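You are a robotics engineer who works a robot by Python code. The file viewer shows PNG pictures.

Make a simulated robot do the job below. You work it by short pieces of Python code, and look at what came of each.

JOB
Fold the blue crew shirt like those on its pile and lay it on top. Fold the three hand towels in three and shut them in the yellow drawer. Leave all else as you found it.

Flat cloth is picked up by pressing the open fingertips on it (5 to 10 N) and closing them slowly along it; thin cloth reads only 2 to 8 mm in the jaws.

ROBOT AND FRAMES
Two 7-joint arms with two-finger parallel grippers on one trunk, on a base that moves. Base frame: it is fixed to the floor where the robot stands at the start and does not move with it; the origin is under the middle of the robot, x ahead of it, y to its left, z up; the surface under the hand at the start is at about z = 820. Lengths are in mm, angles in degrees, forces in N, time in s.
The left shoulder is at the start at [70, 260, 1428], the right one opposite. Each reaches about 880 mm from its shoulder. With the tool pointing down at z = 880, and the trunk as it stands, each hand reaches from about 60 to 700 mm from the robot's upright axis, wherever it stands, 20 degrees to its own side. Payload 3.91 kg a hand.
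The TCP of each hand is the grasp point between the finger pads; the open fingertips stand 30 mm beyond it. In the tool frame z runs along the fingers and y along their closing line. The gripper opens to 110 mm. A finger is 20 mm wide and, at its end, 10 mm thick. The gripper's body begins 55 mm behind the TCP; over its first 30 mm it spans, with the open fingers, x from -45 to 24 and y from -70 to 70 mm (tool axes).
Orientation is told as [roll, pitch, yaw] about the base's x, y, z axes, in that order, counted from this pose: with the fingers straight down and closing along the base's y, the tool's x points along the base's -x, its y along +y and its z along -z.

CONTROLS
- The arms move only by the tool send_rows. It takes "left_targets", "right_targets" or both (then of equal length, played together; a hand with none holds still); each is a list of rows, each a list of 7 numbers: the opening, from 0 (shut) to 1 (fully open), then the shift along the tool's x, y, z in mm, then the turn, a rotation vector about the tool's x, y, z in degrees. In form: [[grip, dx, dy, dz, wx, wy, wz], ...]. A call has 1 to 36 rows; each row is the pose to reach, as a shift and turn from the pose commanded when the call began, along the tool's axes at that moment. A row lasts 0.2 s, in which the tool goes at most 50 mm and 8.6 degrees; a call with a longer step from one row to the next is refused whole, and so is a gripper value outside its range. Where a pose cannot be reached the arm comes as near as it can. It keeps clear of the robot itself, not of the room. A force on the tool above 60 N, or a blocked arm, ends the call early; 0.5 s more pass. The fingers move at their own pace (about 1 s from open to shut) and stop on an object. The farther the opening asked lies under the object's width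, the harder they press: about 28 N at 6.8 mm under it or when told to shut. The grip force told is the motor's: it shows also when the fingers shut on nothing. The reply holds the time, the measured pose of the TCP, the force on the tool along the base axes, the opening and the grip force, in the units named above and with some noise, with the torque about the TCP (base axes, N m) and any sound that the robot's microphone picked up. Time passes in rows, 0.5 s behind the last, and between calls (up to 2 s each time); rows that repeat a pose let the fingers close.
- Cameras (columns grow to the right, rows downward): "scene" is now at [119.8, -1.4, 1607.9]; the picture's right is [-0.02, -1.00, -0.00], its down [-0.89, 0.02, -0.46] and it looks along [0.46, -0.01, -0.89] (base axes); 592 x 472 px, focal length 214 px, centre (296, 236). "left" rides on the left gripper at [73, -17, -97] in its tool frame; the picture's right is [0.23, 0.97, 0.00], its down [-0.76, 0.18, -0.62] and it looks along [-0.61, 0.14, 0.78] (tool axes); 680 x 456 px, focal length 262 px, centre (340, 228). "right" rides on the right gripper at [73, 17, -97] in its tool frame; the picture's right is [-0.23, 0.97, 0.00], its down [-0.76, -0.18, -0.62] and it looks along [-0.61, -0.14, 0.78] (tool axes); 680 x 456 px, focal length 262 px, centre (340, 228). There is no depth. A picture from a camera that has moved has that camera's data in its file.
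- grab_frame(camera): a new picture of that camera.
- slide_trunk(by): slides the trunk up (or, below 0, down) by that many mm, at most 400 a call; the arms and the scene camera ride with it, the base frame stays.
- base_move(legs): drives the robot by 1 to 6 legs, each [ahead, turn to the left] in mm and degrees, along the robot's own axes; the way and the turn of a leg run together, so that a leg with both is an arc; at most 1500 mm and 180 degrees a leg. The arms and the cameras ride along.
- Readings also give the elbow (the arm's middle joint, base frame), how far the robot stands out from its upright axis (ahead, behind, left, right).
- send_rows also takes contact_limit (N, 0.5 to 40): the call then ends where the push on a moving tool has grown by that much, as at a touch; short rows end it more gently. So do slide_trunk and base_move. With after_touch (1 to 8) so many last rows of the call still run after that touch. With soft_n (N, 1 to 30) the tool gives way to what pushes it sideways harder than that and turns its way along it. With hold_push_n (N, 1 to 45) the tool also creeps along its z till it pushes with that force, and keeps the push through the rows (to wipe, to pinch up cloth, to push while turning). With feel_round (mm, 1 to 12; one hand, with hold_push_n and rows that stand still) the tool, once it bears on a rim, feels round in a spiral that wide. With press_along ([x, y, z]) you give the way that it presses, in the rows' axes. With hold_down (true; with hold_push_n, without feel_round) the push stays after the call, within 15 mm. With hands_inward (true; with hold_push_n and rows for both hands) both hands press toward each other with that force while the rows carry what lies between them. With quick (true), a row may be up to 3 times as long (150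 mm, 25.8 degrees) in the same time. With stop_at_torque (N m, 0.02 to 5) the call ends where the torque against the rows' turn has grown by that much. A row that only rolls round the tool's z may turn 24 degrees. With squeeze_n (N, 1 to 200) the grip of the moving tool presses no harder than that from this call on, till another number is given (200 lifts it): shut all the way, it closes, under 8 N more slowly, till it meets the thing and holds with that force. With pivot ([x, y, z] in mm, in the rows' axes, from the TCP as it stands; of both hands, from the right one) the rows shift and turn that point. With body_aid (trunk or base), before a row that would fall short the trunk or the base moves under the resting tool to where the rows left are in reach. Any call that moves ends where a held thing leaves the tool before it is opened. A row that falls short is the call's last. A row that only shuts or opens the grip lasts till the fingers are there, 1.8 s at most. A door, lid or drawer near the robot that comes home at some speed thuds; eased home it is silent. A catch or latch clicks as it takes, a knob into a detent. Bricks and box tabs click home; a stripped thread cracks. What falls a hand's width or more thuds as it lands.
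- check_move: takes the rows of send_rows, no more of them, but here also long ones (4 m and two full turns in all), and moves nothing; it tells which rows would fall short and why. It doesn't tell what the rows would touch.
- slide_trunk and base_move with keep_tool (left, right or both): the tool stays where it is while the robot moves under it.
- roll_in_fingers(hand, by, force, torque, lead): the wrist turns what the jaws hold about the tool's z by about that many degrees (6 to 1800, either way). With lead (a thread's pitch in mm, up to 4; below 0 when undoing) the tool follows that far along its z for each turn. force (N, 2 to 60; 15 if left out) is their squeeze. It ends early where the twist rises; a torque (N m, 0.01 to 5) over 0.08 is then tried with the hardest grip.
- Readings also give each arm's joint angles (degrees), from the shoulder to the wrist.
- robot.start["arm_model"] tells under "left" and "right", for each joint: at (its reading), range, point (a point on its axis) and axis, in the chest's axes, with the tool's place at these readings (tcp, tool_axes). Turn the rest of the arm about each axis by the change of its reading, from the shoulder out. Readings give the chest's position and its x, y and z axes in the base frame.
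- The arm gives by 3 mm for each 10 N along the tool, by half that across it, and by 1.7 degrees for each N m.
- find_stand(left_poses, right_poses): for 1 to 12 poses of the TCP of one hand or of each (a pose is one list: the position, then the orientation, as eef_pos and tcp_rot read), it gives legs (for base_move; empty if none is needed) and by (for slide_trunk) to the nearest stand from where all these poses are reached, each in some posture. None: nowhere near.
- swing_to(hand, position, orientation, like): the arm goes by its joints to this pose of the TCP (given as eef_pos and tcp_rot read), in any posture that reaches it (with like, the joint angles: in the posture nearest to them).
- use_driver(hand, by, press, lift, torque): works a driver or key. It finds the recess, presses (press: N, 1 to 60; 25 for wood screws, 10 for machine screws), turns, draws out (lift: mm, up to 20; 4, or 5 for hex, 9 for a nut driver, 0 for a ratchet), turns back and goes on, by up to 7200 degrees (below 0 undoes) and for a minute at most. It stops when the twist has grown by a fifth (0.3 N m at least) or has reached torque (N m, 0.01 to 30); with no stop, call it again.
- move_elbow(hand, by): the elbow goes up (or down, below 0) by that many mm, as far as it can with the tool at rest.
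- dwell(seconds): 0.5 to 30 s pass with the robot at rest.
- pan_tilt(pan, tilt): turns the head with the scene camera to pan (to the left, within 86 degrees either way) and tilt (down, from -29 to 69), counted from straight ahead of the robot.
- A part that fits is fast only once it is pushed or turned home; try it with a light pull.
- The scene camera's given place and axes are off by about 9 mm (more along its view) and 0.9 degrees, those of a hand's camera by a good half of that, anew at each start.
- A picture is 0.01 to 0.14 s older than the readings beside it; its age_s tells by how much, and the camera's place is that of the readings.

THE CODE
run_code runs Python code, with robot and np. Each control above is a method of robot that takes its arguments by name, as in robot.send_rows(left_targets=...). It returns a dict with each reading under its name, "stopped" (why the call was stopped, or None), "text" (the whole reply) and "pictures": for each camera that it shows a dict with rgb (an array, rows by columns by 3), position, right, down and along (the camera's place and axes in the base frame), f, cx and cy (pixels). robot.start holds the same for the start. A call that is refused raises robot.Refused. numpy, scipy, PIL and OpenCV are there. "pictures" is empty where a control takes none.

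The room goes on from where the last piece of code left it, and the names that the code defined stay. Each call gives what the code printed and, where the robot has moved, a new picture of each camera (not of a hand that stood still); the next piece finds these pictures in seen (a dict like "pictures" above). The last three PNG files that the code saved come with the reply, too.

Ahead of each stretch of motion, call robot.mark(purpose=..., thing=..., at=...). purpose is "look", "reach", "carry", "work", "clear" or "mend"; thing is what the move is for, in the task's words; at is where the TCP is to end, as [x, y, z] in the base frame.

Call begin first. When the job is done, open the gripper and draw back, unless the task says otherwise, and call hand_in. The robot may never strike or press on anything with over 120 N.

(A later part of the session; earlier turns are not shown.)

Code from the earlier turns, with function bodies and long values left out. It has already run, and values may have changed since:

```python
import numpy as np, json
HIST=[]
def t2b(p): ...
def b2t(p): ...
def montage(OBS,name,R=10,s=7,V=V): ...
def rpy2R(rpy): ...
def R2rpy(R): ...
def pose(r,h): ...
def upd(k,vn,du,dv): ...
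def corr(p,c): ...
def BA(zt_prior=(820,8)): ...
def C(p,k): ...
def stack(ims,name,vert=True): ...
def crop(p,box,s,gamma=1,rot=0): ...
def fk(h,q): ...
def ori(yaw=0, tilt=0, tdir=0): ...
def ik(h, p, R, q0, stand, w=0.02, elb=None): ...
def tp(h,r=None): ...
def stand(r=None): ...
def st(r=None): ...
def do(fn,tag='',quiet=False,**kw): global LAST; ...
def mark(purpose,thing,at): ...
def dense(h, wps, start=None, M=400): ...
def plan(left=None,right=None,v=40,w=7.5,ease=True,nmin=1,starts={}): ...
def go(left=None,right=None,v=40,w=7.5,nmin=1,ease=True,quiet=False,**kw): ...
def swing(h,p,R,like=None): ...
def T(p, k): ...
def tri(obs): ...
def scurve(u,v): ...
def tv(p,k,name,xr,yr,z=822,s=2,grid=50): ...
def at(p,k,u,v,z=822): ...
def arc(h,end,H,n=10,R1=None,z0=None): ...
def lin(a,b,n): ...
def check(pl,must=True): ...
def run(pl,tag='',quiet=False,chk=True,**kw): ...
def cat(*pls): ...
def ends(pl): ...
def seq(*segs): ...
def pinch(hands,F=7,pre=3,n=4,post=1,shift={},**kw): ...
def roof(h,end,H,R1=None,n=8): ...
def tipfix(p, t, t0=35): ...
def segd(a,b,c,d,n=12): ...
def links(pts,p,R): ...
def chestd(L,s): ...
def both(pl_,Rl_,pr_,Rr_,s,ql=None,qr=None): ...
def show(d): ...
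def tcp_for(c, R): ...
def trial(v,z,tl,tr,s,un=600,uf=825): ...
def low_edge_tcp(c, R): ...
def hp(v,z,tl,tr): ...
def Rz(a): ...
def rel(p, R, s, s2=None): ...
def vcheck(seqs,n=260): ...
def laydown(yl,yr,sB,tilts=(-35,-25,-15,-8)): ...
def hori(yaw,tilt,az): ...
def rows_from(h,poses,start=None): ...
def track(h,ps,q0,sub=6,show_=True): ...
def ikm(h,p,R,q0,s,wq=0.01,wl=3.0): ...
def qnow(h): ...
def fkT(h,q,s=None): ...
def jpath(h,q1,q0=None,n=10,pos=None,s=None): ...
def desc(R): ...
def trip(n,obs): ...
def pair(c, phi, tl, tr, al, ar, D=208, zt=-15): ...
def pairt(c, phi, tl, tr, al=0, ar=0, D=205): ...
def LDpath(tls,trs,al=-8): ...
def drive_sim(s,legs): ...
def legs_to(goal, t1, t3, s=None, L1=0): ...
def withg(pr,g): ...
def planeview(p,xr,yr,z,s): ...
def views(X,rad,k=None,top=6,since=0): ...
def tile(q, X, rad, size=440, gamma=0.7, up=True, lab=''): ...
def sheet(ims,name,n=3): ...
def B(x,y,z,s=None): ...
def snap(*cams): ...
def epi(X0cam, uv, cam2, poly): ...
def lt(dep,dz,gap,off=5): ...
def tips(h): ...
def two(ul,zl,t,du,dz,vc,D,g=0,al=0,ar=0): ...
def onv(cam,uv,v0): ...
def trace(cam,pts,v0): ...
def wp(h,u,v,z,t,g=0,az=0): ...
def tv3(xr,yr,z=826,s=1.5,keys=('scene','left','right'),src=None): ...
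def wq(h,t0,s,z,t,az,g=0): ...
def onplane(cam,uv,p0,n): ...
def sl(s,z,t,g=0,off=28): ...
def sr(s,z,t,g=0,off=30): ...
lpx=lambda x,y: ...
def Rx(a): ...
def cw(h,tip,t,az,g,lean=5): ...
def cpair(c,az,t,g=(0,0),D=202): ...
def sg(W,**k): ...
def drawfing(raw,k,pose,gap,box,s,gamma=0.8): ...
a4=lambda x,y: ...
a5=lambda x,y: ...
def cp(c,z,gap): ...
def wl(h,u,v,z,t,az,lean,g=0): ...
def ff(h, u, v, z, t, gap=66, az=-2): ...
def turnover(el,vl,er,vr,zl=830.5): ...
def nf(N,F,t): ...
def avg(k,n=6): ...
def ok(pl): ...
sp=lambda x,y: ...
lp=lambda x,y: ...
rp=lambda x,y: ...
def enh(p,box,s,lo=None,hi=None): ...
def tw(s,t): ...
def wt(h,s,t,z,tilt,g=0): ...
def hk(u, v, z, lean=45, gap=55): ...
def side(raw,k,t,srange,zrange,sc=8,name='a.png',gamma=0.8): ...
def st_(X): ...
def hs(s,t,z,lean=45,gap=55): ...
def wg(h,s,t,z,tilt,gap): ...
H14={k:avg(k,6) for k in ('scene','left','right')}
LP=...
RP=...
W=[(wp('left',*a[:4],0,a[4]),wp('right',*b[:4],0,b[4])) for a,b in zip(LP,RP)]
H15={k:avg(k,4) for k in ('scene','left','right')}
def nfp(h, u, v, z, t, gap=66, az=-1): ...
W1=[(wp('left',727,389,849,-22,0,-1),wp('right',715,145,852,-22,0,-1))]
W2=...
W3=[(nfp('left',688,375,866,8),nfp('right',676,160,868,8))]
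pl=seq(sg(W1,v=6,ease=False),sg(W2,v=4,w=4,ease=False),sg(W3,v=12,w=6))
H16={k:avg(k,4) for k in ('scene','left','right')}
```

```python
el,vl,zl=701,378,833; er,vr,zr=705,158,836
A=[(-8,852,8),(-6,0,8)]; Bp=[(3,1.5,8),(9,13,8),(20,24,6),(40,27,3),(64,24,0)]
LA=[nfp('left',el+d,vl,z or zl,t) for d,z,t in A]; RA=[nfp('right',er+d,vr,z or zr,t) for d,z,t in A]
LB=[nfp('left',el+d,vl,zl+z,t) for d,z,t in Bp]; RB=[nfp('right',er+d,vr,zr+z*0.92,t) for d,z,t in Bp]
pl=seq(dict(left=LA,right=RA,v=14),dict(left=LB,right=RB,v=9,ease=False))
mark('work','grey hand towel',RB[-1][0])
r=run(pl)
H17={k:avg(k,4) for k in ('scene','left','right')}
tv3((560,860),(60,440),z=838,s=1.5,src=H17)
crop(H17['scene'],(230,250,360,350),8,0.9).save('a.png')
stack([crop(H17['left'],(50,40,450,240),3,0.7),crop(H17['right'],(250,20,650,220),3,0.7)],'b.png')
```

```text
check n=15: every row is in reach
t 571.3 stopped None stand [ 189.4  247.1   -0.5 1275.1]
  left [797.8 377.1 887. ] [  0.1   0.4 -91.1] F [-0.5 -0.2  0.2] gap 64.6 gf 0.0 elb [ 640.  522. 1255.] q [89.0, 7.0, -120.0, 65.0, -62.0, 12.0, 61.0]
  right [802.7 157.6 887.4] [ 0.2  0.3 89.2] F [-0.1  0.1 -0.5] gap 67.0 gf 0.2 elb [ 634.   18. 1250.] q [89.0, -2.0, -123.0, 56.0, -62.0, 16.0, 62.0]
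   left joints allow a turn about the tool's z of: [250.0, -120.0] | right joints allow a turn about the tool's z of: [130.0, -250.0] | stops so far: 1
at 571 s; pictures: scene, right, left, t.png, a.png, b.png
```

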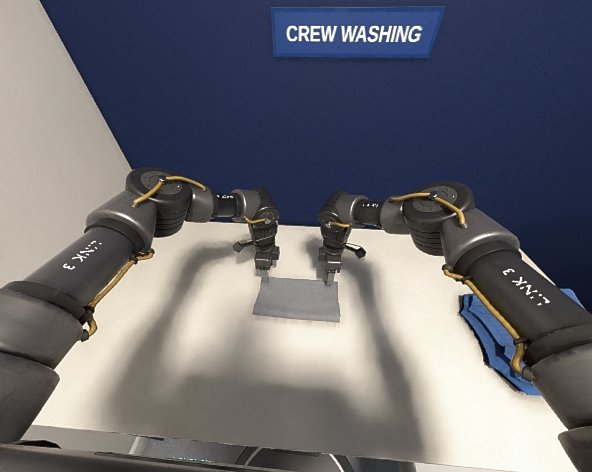

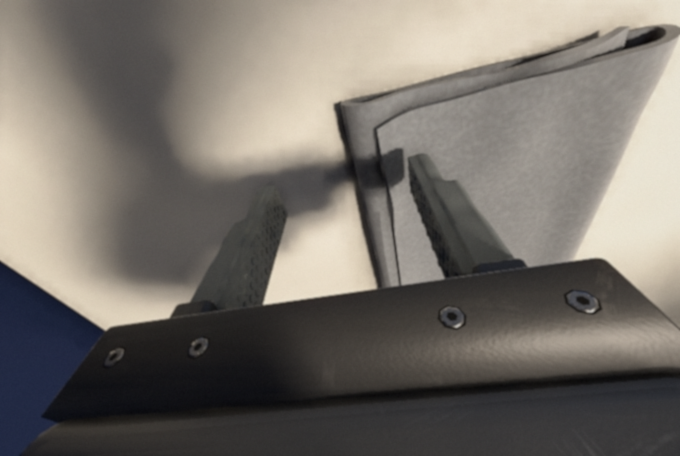

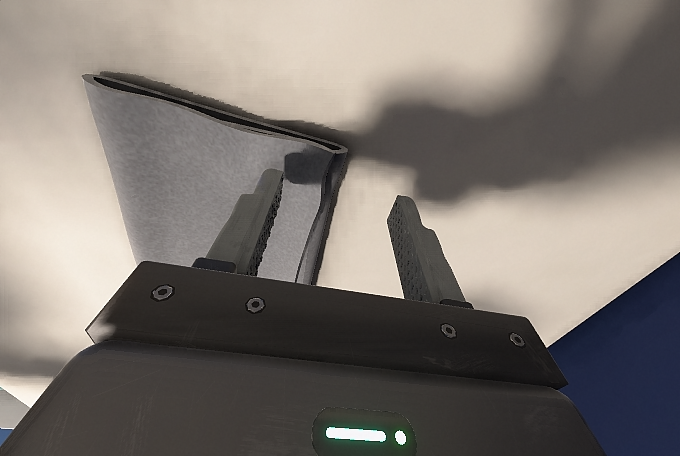

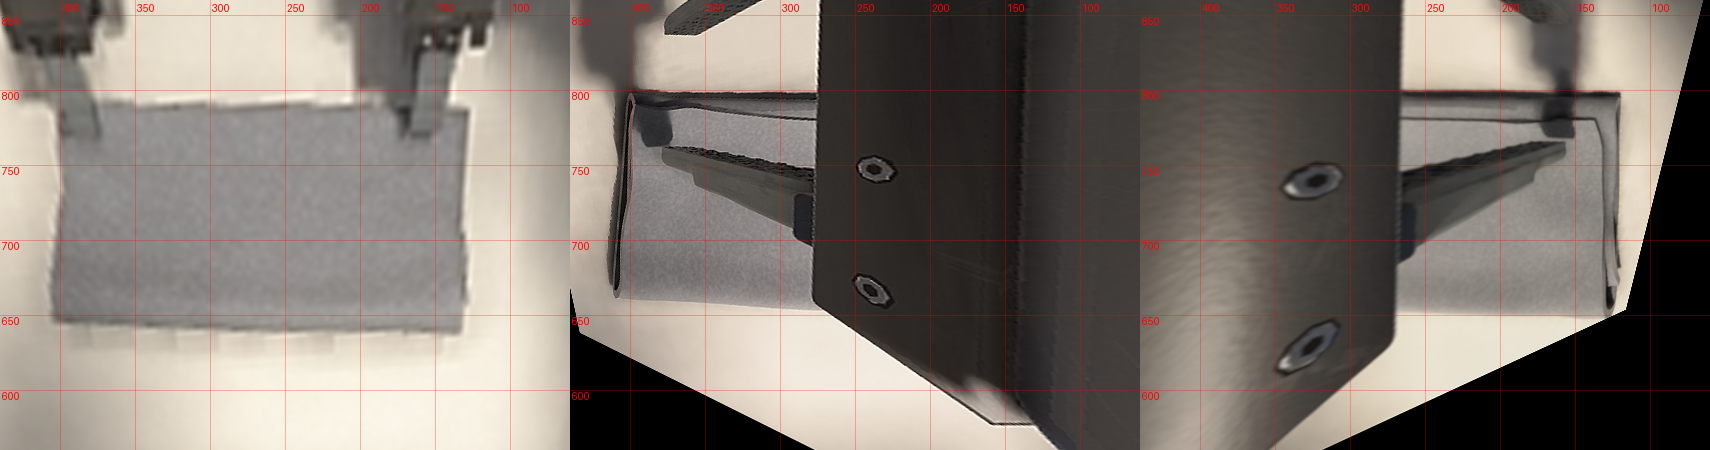

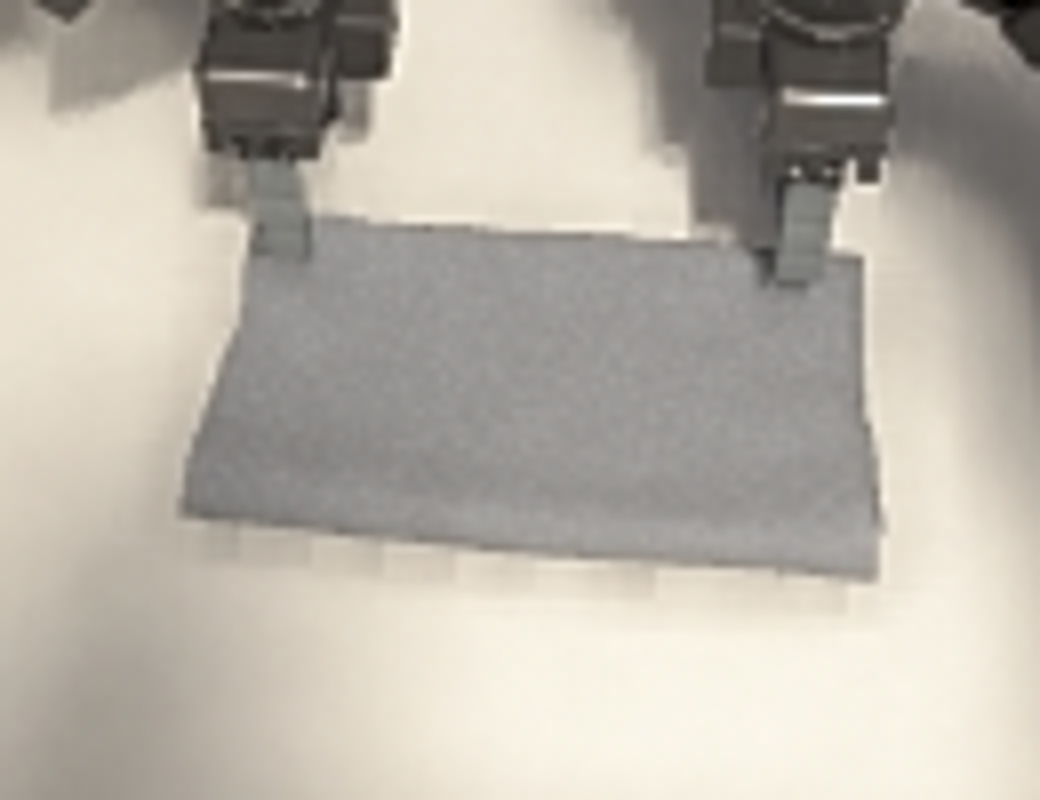

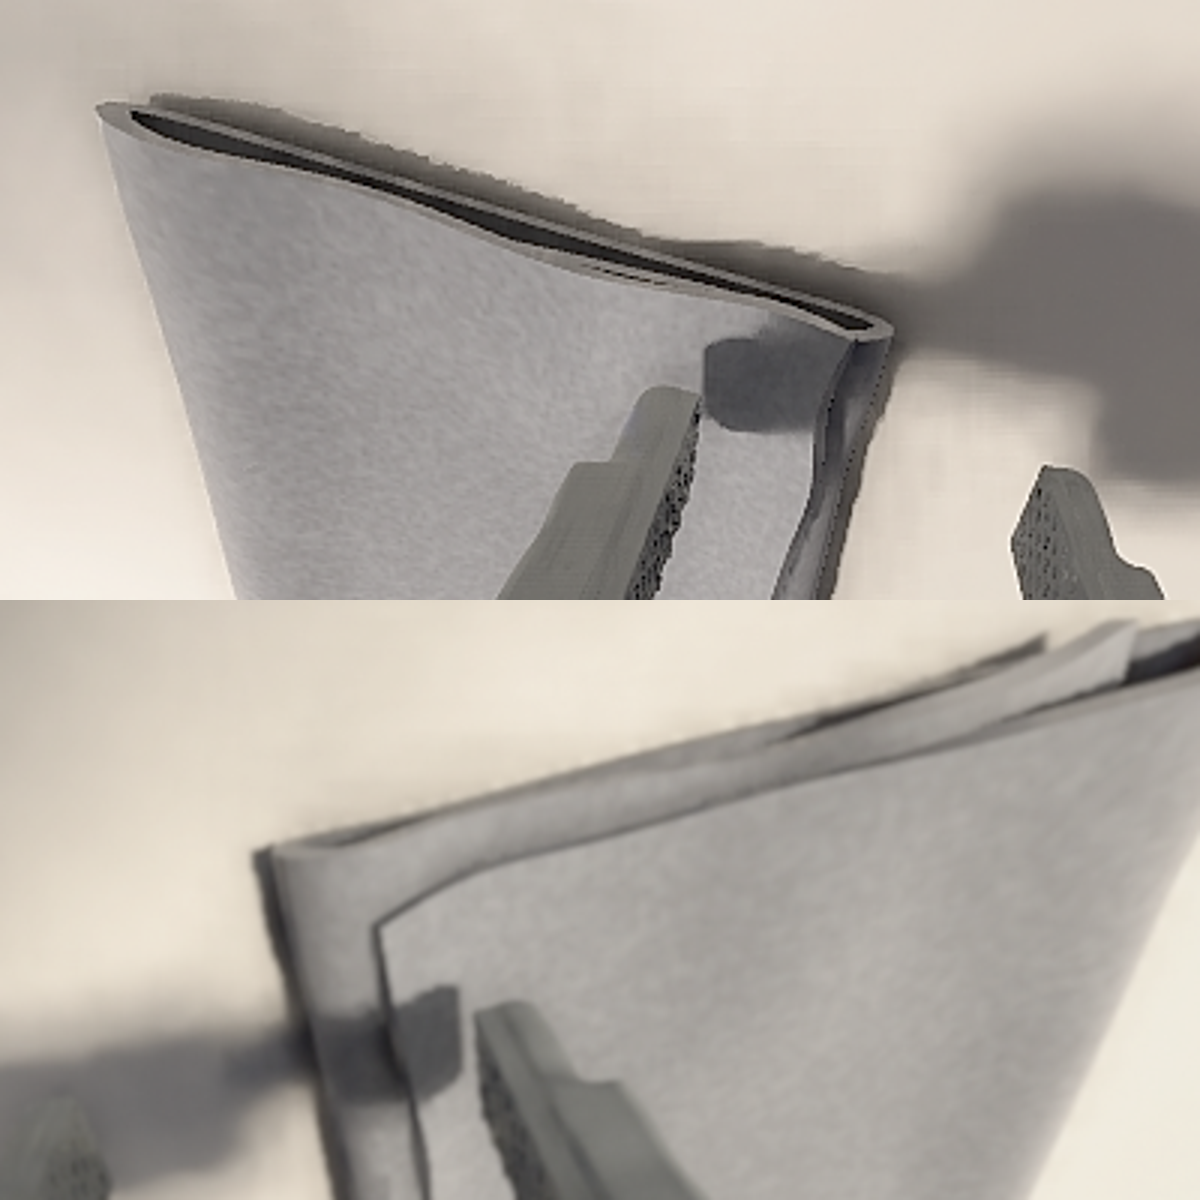

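```python
W=[cpair([772,264,856],0,-4,(0.6,0.6)),cpair([768,264,835],0,-5,(0.6,0.6))]
pl=seq(sg(W,v=14,w=6))
mark('reach','grey hand towel',W[-1][1][0])
run(pl,quiet=True)
r=pinch(('left','right'),F=8,pre=4,n=8,post=2,shift={'left':(-25,0,0),'right':(-25,0,0)},squeeze_n=18)
H18={k:avg(k,4) for k in ('scene','left','right')}
crop(H18['scene'],(230,250,360,350),8,0.9).save('a.png')
stack([crop(H18['left'],(100,40,500,240),3,0.7),crop(H18['right'],(200,20,600,220),3,0.7)],'b.png')
```

```text
check n=5: every row is in reach
t 576.1 stopped None stand [ 187.5  246.8   -0.5 1275.2]
  left [745.2 362.4 858.6] [ -4.8   4.9 -90.1] F [-0.3 -0.2  8.8] gap 16.4 gf 13.7 elb [ 639.  504. 1233.] q [86.0, 4.0, -120.0, 68.0, -67.0, 9.0, 67.0]
  right [744.2 165.4 858.2] [ 5.1  4.8 90. ] F [1.4 1.1 7.4] gap 19.4 gf 14.0 elb [ 631.   27. 1231.] q [86.0, -3.0, -122.0, 62.0, -66.0, 13.0, 67.0]
   left joints allow a turn about the tool's z of: [250.0, -110.0] | right joints allow a turn about the tool's z of: [110.0, -250.0] | stops so far: 1
at 576 s; pictures: scene, right, left, a.png, b.png
```

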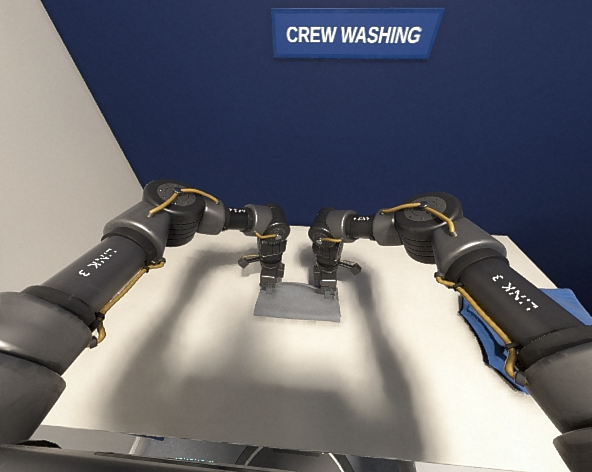

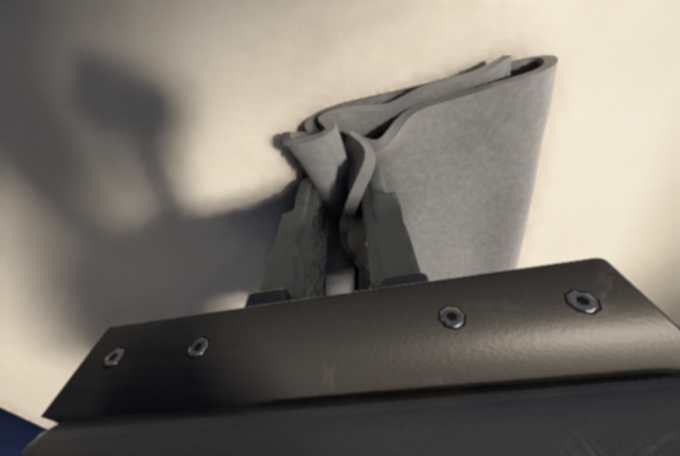

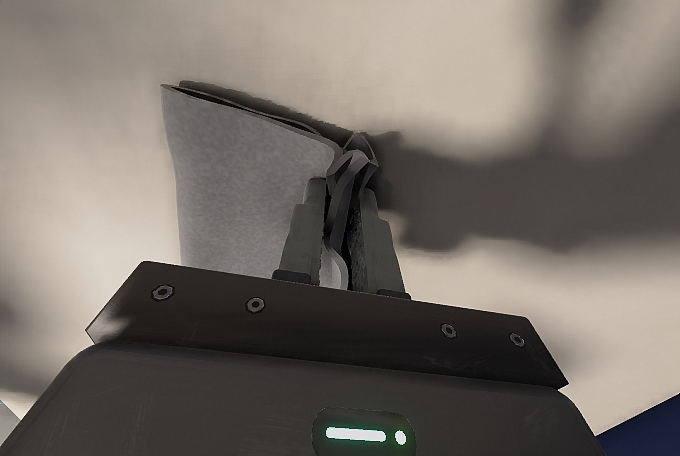

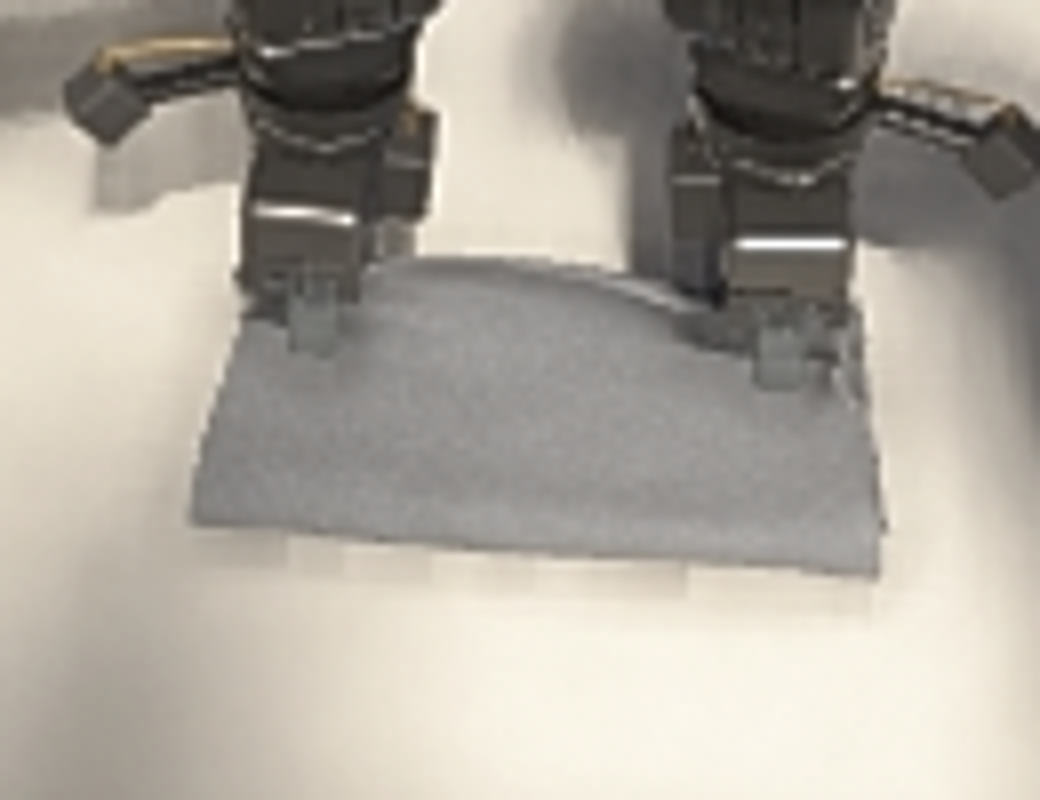

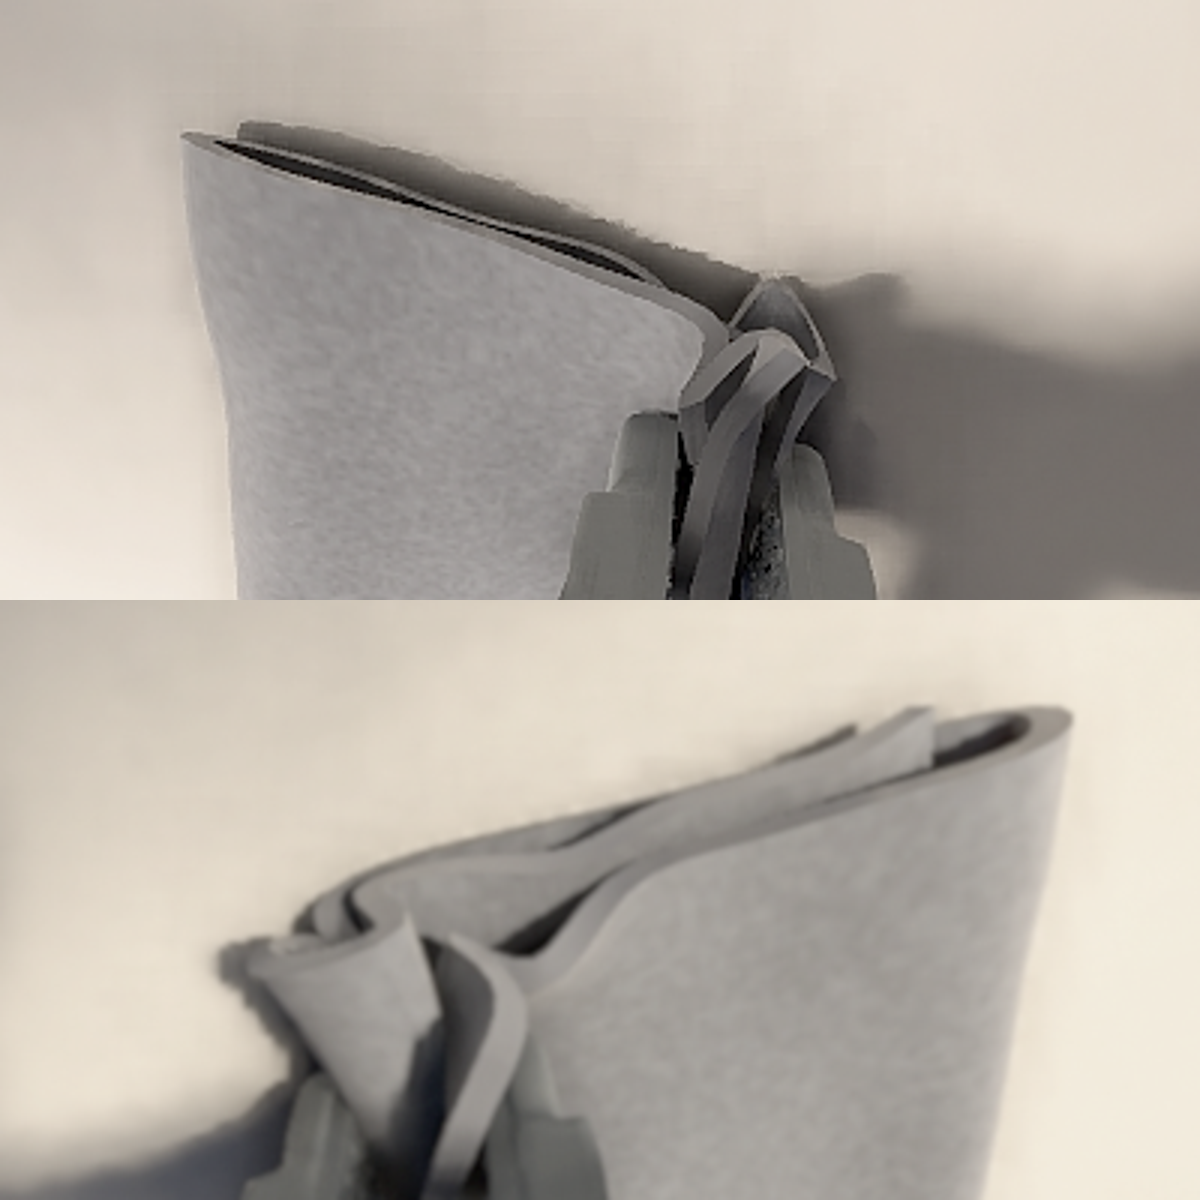

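```python
D0=float(np.linalg.norm(tips('left')-tips('right'))); print(D0,tips('left'),tips('right'))
c0=(tips('left')+tips('right'))/2
for tag,rr in HIST[-140:]:
    if tag in('base_move','pan_tilt','slide_trunk') or 'turn' in tag: print(tag,rr['time'],stand(rr).round(1),rr['stopped'],[l for l in rr['text'].split('\n') if l.startswith('head')])
W=[cpair(c0+[-8,0,40],0,-3,D=D0),cpair(c0+[-40,-12,95],0,0,D=D0),cpair(B(470,-44,955),-0.5,2,D=D0)]
pl=seq(sg(W,v=24,w=6))
mark('carry','grey hand towel',W[-1][1][0])
r=run(pl)
```

```text
202.08177603645294 [742.66800688 364.93496157 828.81447081] [741.54871282 162.85666343 828.42356572]
base_move 80.8 [ 296.3  259.2  -18.4 1282.5] None ['head pan, tilt: [0.0, 61.9]']
base_move 101.7 [ 296.6  259.5   15.8 1281.8] None ['head pan, tilt: [0.0, 61.9]']
base_move 119.7 [ 112.3  236.1   -0.6 1281.7] None ['head pan, tilt: [0.0, 61.9]']
base_move 144.3 [-237.5  197.2   12.9 1280. ] None ['head pan, tilt: [0.0, 61.9]']
slide_trunk 162.8 [-235.5  197.5   12.9 1419. ] None ['head pan, tilt: [0.0, 61.9]']
base_move 180.7 [ 161.7 -394.    15.2 1424.1] None ['head pan, tilt: [0.0, 61.9]']
slide_trunk 186.6 [ 160.5 -394.6   15.2 1378.8] None ['head pan, tilt: [0.0, 61.9]']
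pan_tilt 212.1 [ 161.1 -394.3   15.2 1379.3] None ['head pan, tilt: [5.1, 42.0]']
base_move 228.0 [ 160.9 -394.3   31.6 1378.6] stopped in leg 1: the robot was blocked (the scanner: something stands in the base's way); the commanded pose is now the measured one ['head pan, tilt: [5.1, 42.0]']
base_move 239.6 [ 188.8  209.7   -0.5 1378.6] None ['head pan, tilt: [5.1, 42.0]']
slide_trunk 284.0 [ 187.5  209.1   -0.5 1270.4] None ['head pan, tilt: [5.1, 42.0]']
base_move 304.9 [ 189.3  208.9  -78.6 1270.3] None ['head pan, tilt: [5.1, 42.0]']
base_move 331.2 [ 188.8  208.6    1.  1269.5] None ['head pan, tilt: [5.1, 42.0]']
base_move 344.5 [ 189.9   70.   -89.3 1268.3] None ['head pan, tilt: [5.1, 42.0]']
base_move 364.8 [ 188.2  247.5   27.1 1268.1] None ['head pan, tilt: [5.1, 42.0]']
base_move 367.3 [ 189.7  247.    68.7 1268.1] None ['head pan, tilt: [5.1, 42.0]']
base_move 379.9 [ 188.7  247.6   18.9 1269.2] None ['head pan, tilt: [5.1, 42.0]']
base_move 383.6 [ 188.8  247.1    0.2 1268.8] None ['head pan, tilt: [5.1, 42.0]']
base_move 438.7 [ 188.8  246.4  -93.3 1268.5] None ['head pan, tilt: [5.1, 42.0]']
base_move 457.1 [ 189.2  247.    65.9 1267.5] None ['head pan, tilt: [5.1, 42.0]']
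base_move 468.2 [ 189.2  246.4   -0.6 1267.1] None ['head pan, tilt: [5.1, 42.0]']
check n=9: every row is in reach
t 578.6 stopped None stand [ 189.3  247.    -0.5 1277.6]
  left [657.3 298.4 980.3] [  1.7   5.1 -90.5] F [-0.4 -0.1 -0.3] gap 9.5 gf 14.3 elb [ 635.  489. 1343.] q [102.0, 2.0, -114.0, 102.0, -70.0, 6.0, 99.0]
  right [655.  100.6 980.9] [-1.8  5.2 89.7] F [-0.   0.6 -0.7] gap 16.5 gf 15.0 elb [ 623.  -88. 1342.] q [102.0, 15.0, -115.0, 112.0, -71.0, 2.0, 94.0]
   left joints allow a turn about the tool's z of: [280.0, -70.0] | right joints allow a turn about the tool's z of: [80.0, -270.0] | stops so far: 1
at 579 s; pictures: scene, right, left
```

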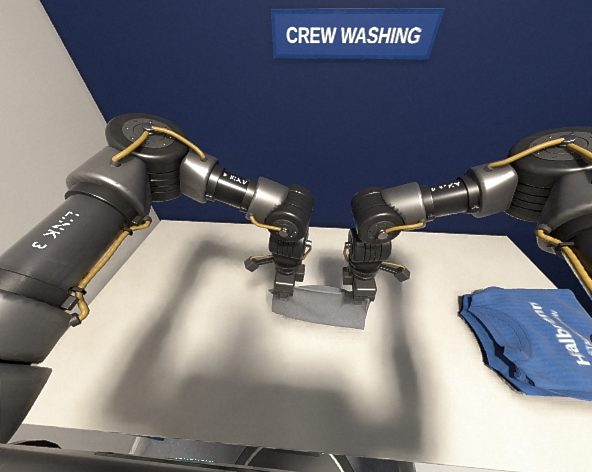

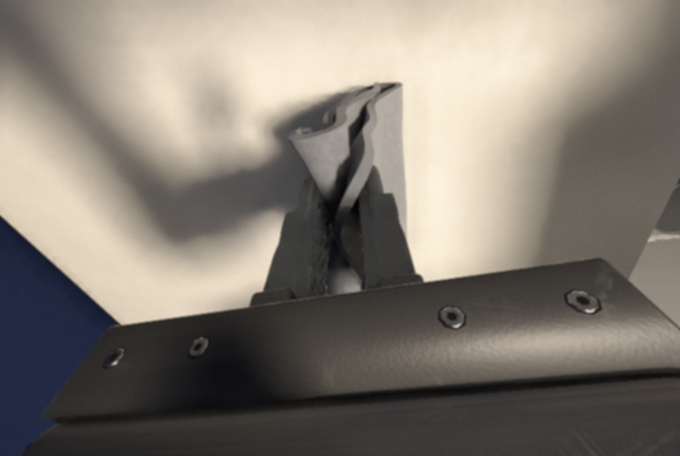

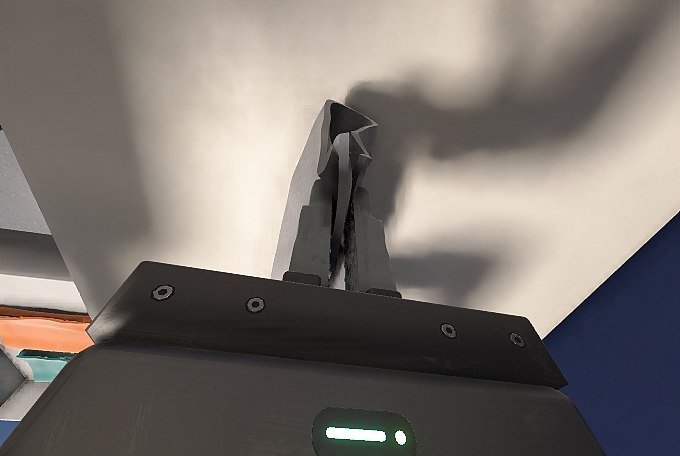

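```python
H19={k:avg(k,6) for k in ('scene','left','right')}
crop(H19['scene'],(255,270,385,345),9,0.9).save('a.png')
crop(H19['left'],(260,80,420,300),5.5,0.6).save('b.png')
crop(H19['right'],(260,60,440,290),5,0.7).save('c.png')
r=do('dwell',seconds=0.5) if False else None
```

```text
at 579 s; pictures: a.png, b.png, c.png
```

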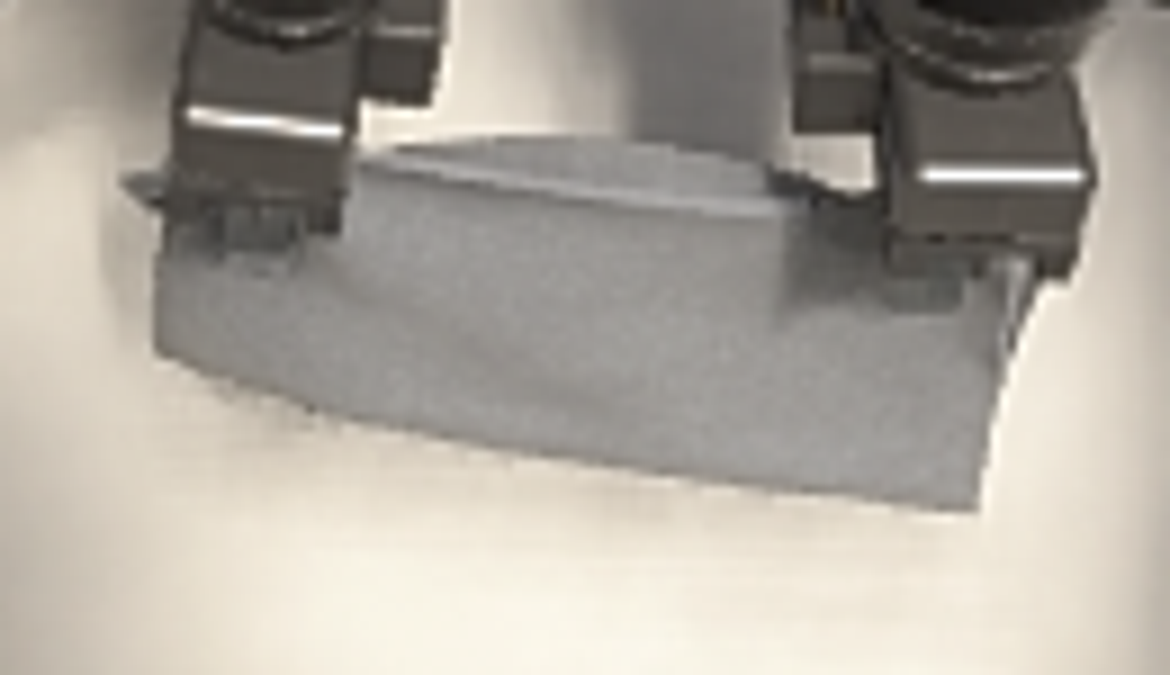

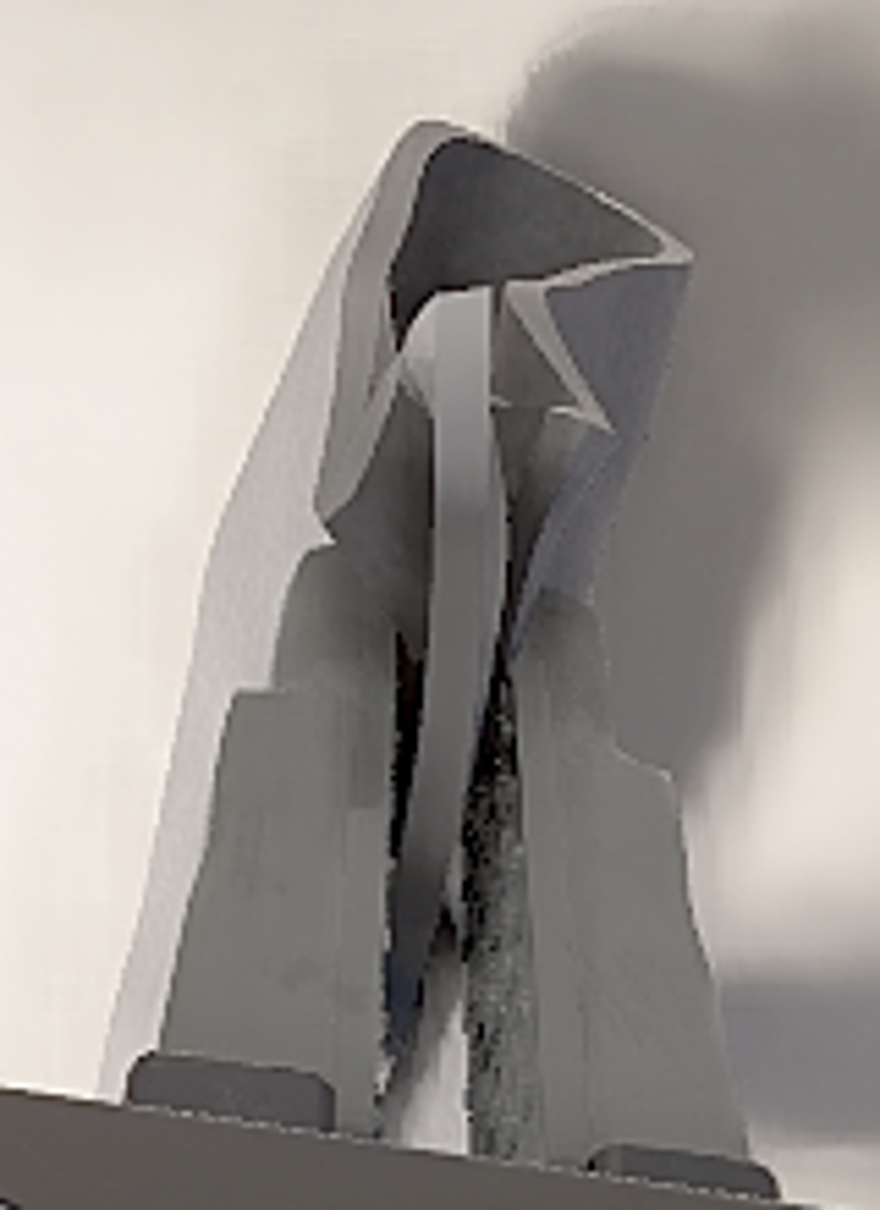

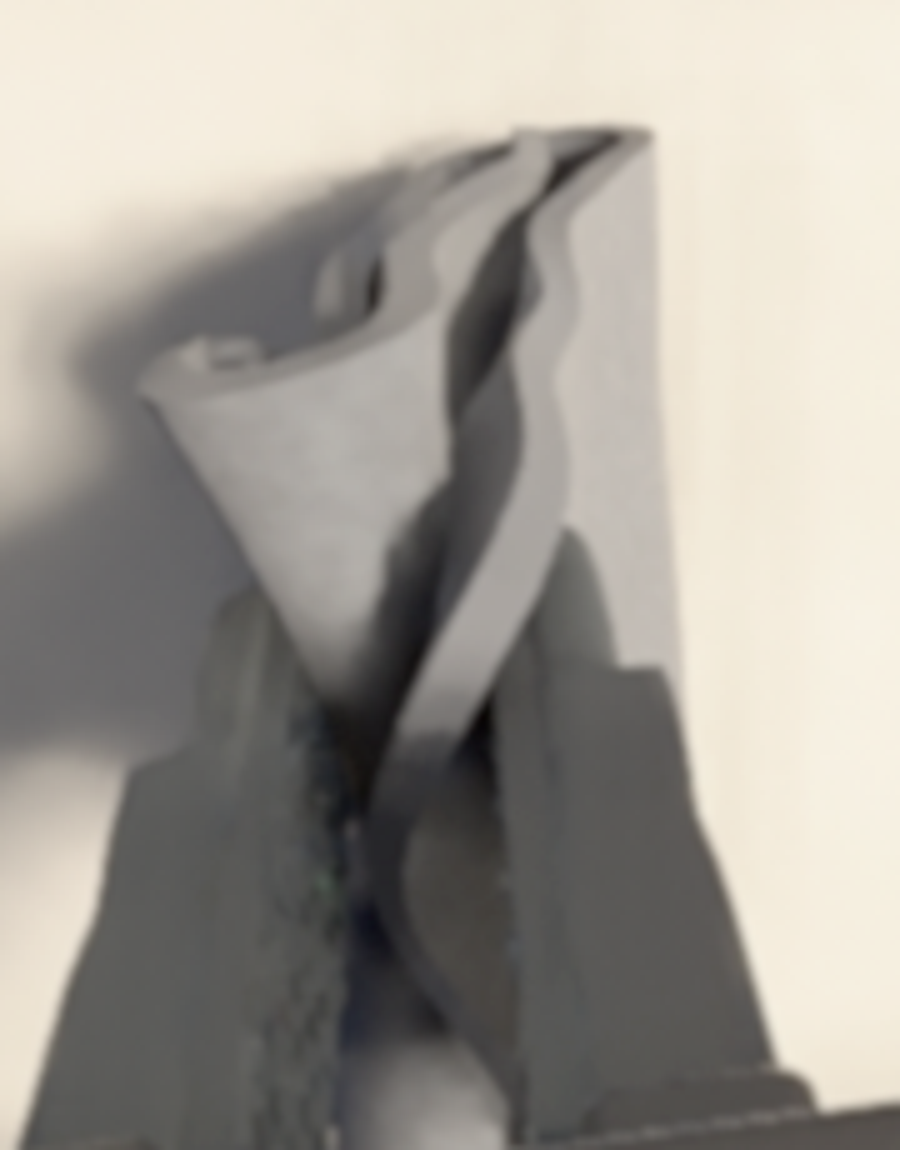

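```python
mark('carry','grey hand towel',[145,-223,985])
r=do('base_move',legs=[[0,-89]])
```

```text
t 583.5 stopped None stand [ 189.3  246.4  -89.6 1277.6]
  left [ 248.  -220.6  980.4] [   1.7    5.  -179.8] F [ 0.1  0.  -0.8] gap 8.9 gf 15.0 elb [ 438. -195. 1343.] q [102.0, 2.0, -114.0, 102.0, -70.0, 6.0, 98.0]
  right [  50.7 -221.   980.7] [-2.1  5.1  0.3] F [ 0.3  0.1 -0.6] gap 11.8 gf 14.9 elb [-140. -193. 1342.] q [102.0, 15.0, -115.0, 112.0, -71.0, 1.0, 95.0]
   stops so far: 1
at 584 s; pictures: scene, right, left
```

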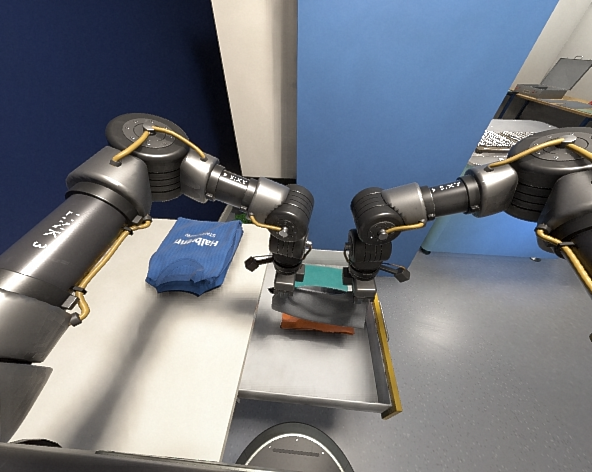

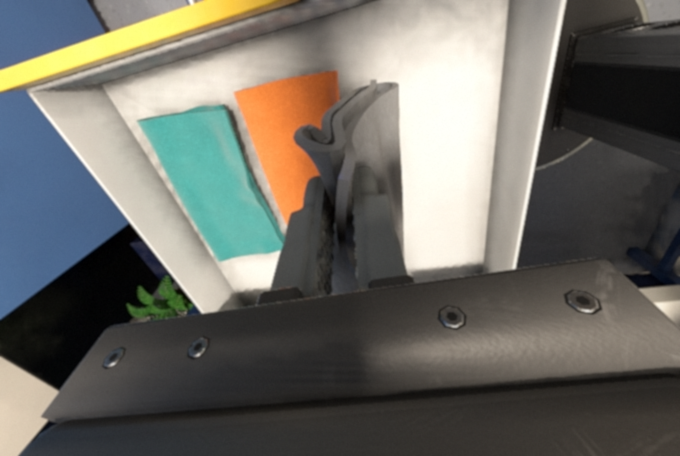

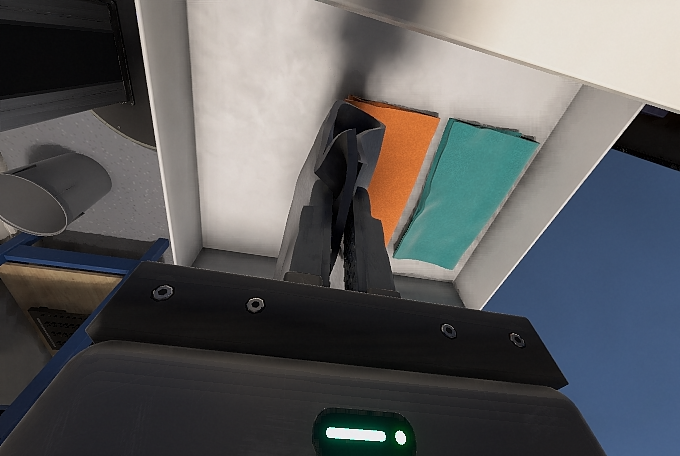

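```python
P=[(-172,905,-8),(-108,835,-18),(-90,788,-21),(-112,756,-19),(-150,716,-12),(-181,692,-6)]
W=[cpair([140,v,z],-90,t,D=D0) for v,z,t in P]
pl=seq(sg(W[:3],v=26,w=6),sg(W[3:],v=17,w=6))
print(ok(pl))
for h,k in(('left',0),('right',1)):
    print(h,[ (p+R@np.array([73,-17 if h=='left' else 17,-97])).round().tolist() for p,R,g in [w[k] for w in W]])
```

```text
(True, 'check n=19: every row is in reach\n')
left [[303.0, -173.0, 1039.0], [303.0, -131.0, 967.0], [303.0, -120.0, 919.0], [303.0, -137.0, 887.0], [303.0, -160.0, 850.0], [303.0, -177.0, 826.0]]
right [[-23.0, -173.0, 1039.0], [-23.0, -131.0, 967.0], [-23.0, -120.0, 919.0], [-23.0, -137.0, 887.0], [-23.0, -160.0, 850.0], [-23.0, -177.0, 826.0]]
at 584 s; pictures: scene
```

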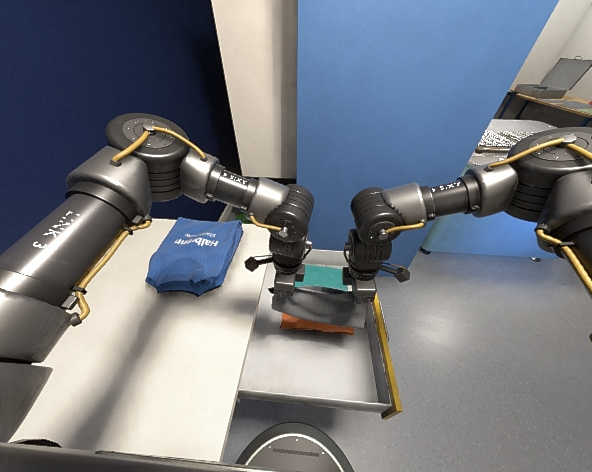

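```python
mark('carry','grey hand towel',W[-1][1][0])
r=run(pl,chk=False)
H20={k:avg(k,4) for k in ('scene','left','right')}
tv3((-60,340),(-330,0),z=680,s=1.6,src=H20)
stack([crop(H20['left'],(100,40,500,260),3,0.7),crop(H20['right'],(200,20,600,240),3,0.7)],'b.png')
```

```text
t 587.9 stopped None stand [ 188.7  246.7  -89.6 1277.1]
  left [ 237.9 -184.1  721.8] [ -6.1   5.1 179.9] F [ 0.5  0.9 -0.3] gap 8.7 gf 15.1 elb [ 394. -166. 1128.] q [69.0, -5.0, -124.0, 69.0, -60.0, -4.0, 78.0]
  right [  41.2 -184.3  722.3] [ 6.3  4.7 -0.1] F [ 0.4  0.3 -0.2] gap 11.4 gf 15.9 elb [-111. -176. 1138.] q [71.0, 10.0, -124.0, 82.0, -56.0, -9.0, 74.0]
   left joints allow a turn about the tool's z of: [260.0, -110.0] | right joints allow a turn about the tool's z of: [110.0, -250.0] | stops so far: 1
at 588 s; pictures: scene, right, left, t.png, b.png
```

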